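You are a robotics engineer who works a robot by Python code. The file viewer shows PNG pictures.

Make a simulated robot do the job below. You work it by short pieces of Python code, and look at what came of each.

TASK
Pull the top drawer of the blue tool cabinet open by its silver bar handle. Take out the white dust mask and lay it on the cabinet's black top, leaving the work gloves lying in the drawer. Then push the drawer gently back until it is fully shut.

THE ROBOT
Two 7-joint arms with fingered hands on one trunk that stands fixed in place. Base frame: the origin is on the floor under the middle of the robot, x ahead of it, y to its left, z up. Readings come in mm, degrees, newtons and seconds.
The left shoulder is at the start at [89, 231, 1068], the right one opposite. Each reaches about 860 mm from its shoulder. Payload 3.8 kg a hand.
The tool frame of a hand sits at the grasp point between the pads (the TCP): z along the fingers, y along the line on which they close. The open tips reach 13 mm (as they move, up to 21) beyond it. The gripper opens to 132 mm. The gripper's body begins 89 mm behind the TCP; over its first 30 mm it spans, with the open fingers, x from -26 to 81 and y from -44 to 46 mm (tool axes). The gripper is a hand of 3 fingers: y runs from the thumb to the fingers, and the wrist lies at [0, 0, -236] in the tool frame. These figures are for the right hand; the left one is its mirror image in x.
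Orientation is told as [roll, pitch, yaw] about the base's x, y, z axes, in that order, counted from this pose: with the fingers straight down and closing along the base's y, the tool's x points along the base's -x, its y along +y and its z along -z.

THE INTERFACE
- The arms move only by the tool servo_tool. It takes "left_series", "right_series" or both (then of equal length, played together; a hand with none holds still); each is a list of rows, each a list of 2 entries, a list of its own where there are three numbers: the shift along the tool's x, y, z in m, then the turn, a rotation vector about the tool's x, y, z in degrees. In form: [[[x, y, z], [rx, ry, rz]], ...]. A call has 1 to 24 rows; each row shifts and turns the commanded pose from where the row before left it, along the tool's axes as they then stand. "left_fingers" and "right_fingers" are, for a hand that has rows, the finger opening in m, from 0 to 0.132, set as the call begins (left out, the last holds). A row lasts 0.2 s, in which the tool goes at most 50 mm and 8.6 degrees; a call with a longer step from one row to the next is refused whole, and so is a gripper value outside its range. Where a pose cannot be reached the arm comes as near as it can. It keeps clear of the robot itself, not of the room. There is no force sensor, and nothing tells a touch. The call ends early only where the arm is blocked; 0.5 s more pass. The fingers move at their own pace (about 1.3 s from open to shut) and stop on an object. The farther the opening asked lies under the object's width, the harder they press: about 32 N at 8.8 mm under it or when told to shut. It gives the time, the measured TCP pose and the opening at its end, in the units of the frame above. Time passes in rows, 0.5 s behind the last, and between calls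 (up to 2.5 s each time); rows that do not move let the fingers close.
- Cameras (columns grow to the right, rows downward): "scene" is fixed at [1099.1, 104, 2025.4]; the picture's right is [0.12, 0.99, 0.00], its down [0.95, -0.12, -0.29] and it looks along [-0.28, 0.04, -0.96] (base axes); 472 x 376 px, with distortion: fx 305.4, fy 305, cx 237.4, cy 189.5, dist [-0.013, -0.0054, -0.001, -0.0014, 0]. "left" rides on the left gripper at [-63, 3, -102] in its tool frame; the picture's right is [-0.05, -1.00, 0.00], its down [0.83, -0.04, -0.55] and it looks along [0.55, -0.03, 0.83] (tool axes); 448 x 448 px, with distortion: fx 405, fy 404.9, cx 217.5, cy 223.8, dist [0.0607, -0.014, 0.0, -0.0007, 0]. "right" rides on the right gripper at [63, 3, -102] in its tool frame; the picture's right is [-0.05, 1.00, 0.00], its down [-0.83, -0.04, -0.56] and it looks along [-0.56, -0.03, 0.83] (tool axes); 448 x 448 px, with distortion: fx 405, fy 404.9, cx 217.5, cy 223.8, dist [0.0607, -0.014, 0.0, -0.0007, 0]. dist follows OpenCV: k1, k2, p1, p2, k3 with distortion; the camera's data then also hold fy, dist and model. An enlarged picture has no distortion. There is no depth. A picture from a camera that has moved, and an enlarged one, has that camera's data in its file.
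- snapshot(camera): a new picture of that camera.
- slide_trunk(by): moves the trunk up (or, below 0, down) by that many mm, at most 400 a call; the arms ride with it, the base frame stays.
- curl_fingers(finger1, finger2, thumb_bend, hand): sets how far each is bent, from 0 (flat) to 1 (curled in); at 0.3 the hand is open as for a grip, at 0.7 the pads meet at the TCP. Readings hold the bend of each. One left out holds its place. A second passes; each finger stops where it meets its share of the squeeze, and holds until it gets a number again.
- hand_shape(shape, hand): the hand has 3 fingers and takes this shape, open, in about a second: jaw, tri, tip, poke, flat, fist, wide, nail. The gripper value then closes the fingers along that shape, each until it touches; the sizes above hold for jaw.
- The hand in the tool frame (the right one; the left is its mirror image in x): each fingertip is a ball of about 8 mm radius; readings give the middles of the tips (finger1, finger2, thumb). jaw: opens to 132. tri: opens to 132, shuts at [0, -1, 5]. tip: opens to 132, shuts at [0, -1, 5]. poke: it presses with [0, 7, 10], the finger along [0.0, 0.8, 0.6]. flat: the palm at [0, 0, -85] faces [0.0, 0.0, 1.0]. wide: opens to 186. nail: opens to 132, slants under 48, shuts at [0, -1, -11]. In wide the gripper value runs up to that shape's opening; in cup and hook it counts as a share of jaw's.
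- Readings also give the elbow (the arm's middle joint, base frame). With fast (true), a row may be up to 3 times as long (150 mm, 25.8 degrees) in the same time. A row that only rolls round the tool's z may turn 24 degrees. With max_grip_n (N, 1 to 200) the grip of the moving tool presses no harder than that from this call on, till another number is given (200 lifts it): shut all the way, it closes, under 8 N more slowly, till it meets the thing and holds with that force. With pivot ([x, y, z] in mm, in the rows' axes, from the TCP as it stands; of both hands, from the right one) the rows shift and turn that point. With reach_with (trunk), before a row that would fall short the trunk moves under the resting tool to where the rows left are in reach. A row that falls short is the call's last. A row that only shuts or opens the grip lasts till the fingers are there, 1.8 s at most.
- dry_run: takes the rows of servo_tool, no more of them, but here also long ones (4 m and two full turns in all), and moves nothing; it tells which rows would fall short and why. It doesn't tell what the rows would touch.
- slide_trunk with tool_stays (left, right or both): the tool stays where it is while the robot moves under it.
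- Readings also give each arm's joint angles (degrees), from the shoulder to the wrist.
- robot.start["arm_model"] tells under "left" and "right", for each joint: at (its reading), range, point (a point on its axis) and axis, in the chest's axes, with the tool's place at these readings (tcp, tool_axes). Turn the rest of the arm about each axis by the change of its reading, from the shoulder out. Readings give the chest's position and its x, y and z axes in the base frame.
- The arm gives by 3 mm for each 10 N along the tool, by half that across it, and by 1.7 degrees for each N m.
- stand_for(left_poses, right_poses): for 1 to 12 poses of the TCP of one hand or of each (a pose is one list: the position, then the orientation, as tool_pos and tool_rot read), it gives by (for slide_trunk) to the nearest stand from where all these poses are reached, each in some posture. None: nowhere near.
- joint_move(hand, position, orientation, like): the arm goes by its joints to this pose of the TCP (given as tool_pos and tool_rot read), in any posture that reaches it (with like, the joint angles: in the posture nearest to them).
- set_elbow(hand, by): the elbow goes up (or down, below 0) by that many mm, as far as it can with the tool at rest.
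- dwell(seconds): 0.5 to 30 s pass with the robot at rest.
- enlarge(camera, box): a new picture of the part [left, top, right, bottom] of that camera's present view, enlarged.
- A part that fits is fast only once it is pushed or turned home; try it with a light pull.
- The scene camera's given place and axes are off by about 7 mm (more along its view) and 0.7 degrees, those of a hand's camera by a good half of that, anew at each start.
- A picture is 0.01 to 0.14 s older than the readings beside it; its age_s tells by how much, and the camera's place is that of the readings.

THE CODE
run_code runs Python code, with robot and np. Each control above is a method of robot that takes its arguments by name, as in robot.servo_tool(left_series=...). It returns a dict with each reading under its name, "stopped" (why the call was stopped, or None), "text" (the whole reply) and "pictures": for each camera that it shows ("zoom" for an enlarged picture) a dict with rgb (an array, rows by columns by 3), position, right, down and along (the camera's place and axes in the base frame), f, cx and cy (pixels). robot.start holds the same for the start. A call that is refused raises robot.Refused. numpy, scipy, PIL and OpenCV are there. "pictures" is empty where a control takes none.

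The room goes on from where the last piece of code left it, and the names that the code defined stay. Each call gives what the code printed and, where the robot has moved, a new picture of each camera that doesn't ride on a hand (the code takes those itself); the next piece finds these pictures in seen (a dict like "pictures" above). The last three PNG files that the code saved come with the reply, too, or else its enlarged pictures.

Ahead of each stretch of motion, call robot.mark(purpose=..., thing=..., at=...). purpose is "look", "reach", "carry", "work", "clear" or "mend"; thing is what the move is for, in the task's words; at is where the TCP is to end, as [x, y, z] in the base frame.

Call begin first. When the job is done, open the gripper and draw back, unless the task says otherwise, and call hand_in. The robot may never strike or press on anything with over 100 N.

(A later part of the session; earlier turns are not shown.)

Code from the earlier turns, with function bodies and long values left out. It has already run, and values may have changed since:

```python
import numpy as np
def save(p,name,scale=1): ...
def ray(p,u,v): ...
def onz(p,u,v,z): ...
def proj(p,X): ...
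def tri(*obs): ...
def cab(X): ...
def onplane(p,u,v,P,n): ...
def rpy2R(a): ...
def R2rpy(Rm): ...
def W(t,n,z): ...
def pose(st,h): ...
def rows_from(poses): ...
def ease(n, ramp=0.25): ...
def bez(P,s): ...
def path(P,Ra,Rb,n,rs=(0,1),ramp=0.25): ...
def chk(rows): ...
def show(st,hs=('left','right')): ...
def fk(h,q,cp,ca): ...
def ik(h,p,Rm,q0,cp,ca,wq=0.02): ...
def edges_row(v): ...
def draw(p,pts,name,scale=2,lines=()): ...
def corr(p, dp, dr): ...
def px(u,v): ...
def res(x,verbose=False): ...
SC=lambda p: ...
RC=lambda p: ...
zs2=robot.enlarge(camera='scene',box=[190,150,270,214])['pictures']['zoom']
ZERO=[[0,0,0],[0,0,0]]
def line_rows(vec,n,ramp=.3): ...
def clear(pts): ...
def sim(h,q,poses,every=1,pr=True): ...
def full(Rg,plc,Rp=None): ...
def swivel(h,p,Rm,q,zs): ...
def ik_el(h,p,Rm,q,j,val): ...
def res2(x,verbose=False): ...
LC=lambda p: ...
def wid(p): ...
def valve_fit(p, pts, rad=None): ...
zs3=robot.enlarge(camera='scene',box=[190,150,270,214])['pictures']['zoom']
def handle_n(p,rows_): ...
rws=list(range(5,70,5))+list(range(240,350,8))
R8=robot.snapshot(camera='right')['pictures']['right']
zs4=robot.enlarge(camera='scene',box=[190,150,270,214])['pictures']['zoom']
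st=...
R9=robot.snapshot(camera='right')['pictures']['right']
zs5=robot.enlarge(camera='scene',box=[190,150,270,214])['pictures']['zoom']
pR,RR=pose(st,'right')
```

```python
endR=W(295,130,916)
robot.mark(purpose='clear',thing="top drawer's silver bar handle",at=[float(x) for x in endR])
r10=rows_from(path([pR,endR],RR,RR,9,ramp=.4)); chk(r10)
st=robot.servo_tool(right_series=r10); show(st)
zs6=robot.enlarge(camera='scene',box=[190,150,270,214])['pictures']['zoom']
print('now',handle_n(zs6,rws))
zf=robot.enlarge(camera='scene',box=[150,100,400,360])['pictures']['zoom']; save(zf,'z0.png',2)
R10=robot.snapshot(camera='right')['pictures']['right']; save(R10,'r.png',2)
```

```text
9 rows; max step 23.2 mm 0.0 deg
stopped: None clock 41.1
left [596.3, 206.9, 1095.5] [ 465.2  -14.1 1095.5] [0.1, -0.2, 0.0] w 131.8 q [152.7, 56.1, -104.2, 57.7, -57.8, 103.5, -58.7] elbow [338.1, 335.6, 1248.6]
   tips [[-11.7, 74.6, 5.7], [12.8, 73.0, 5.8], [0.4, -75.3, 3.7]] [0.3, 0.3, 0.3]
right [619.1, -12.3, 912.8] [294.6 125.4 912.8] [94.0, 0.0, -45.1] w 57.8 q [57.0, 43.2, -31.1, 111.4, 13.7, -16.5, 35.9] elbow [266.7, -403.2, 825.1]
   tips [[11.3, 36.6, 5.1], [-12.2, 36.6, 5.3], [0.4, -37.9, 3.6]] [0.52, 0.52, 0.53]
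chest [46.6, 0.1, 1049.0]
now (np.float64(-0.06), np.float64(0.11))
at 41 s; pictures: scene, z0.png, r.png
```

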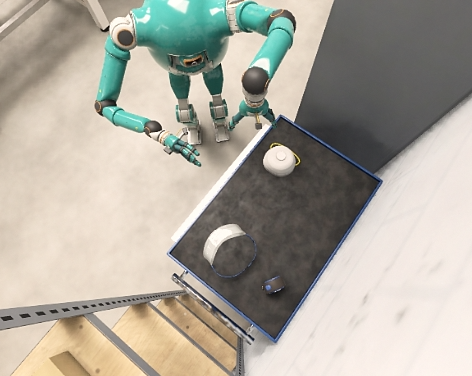

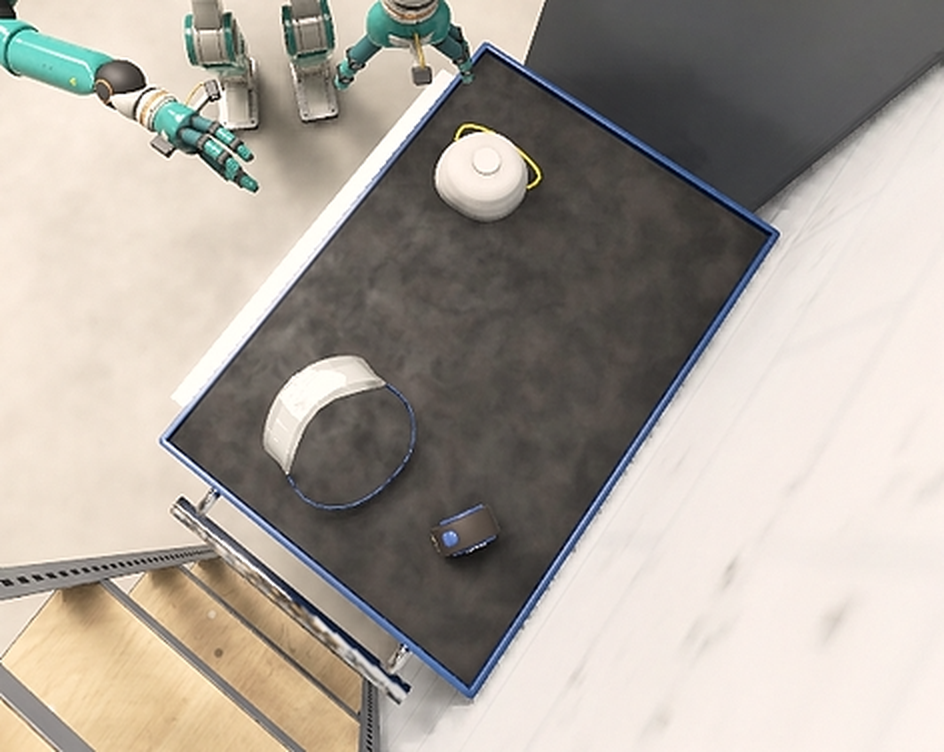

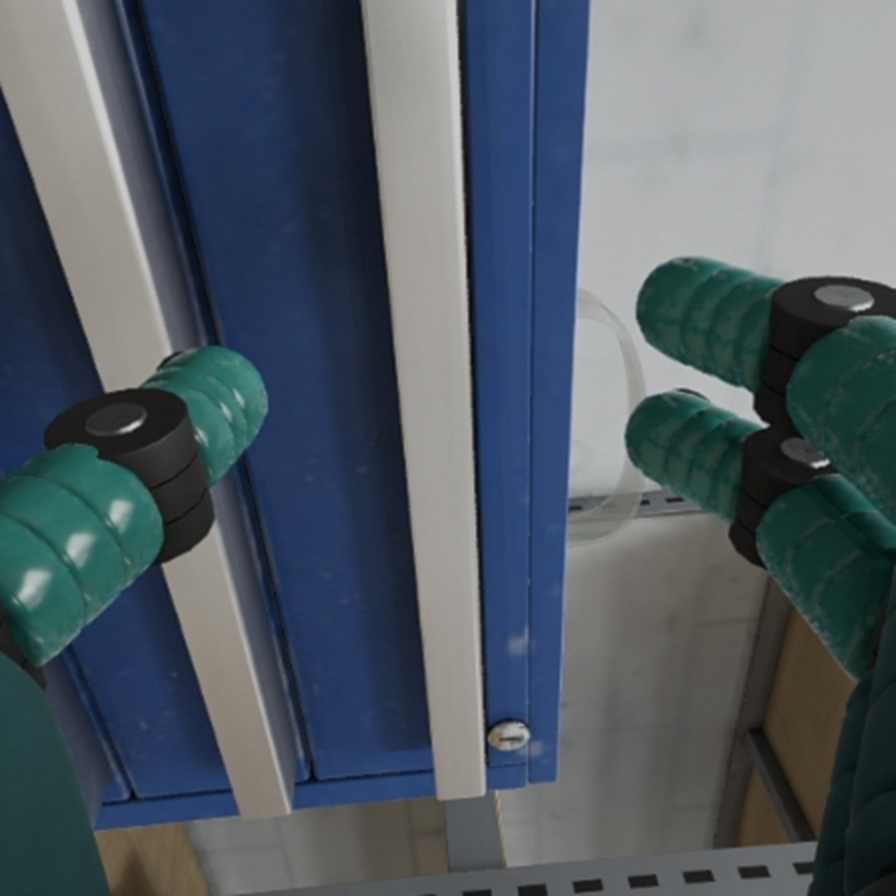

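Request:
hand_in()

```text
Handed in.
```

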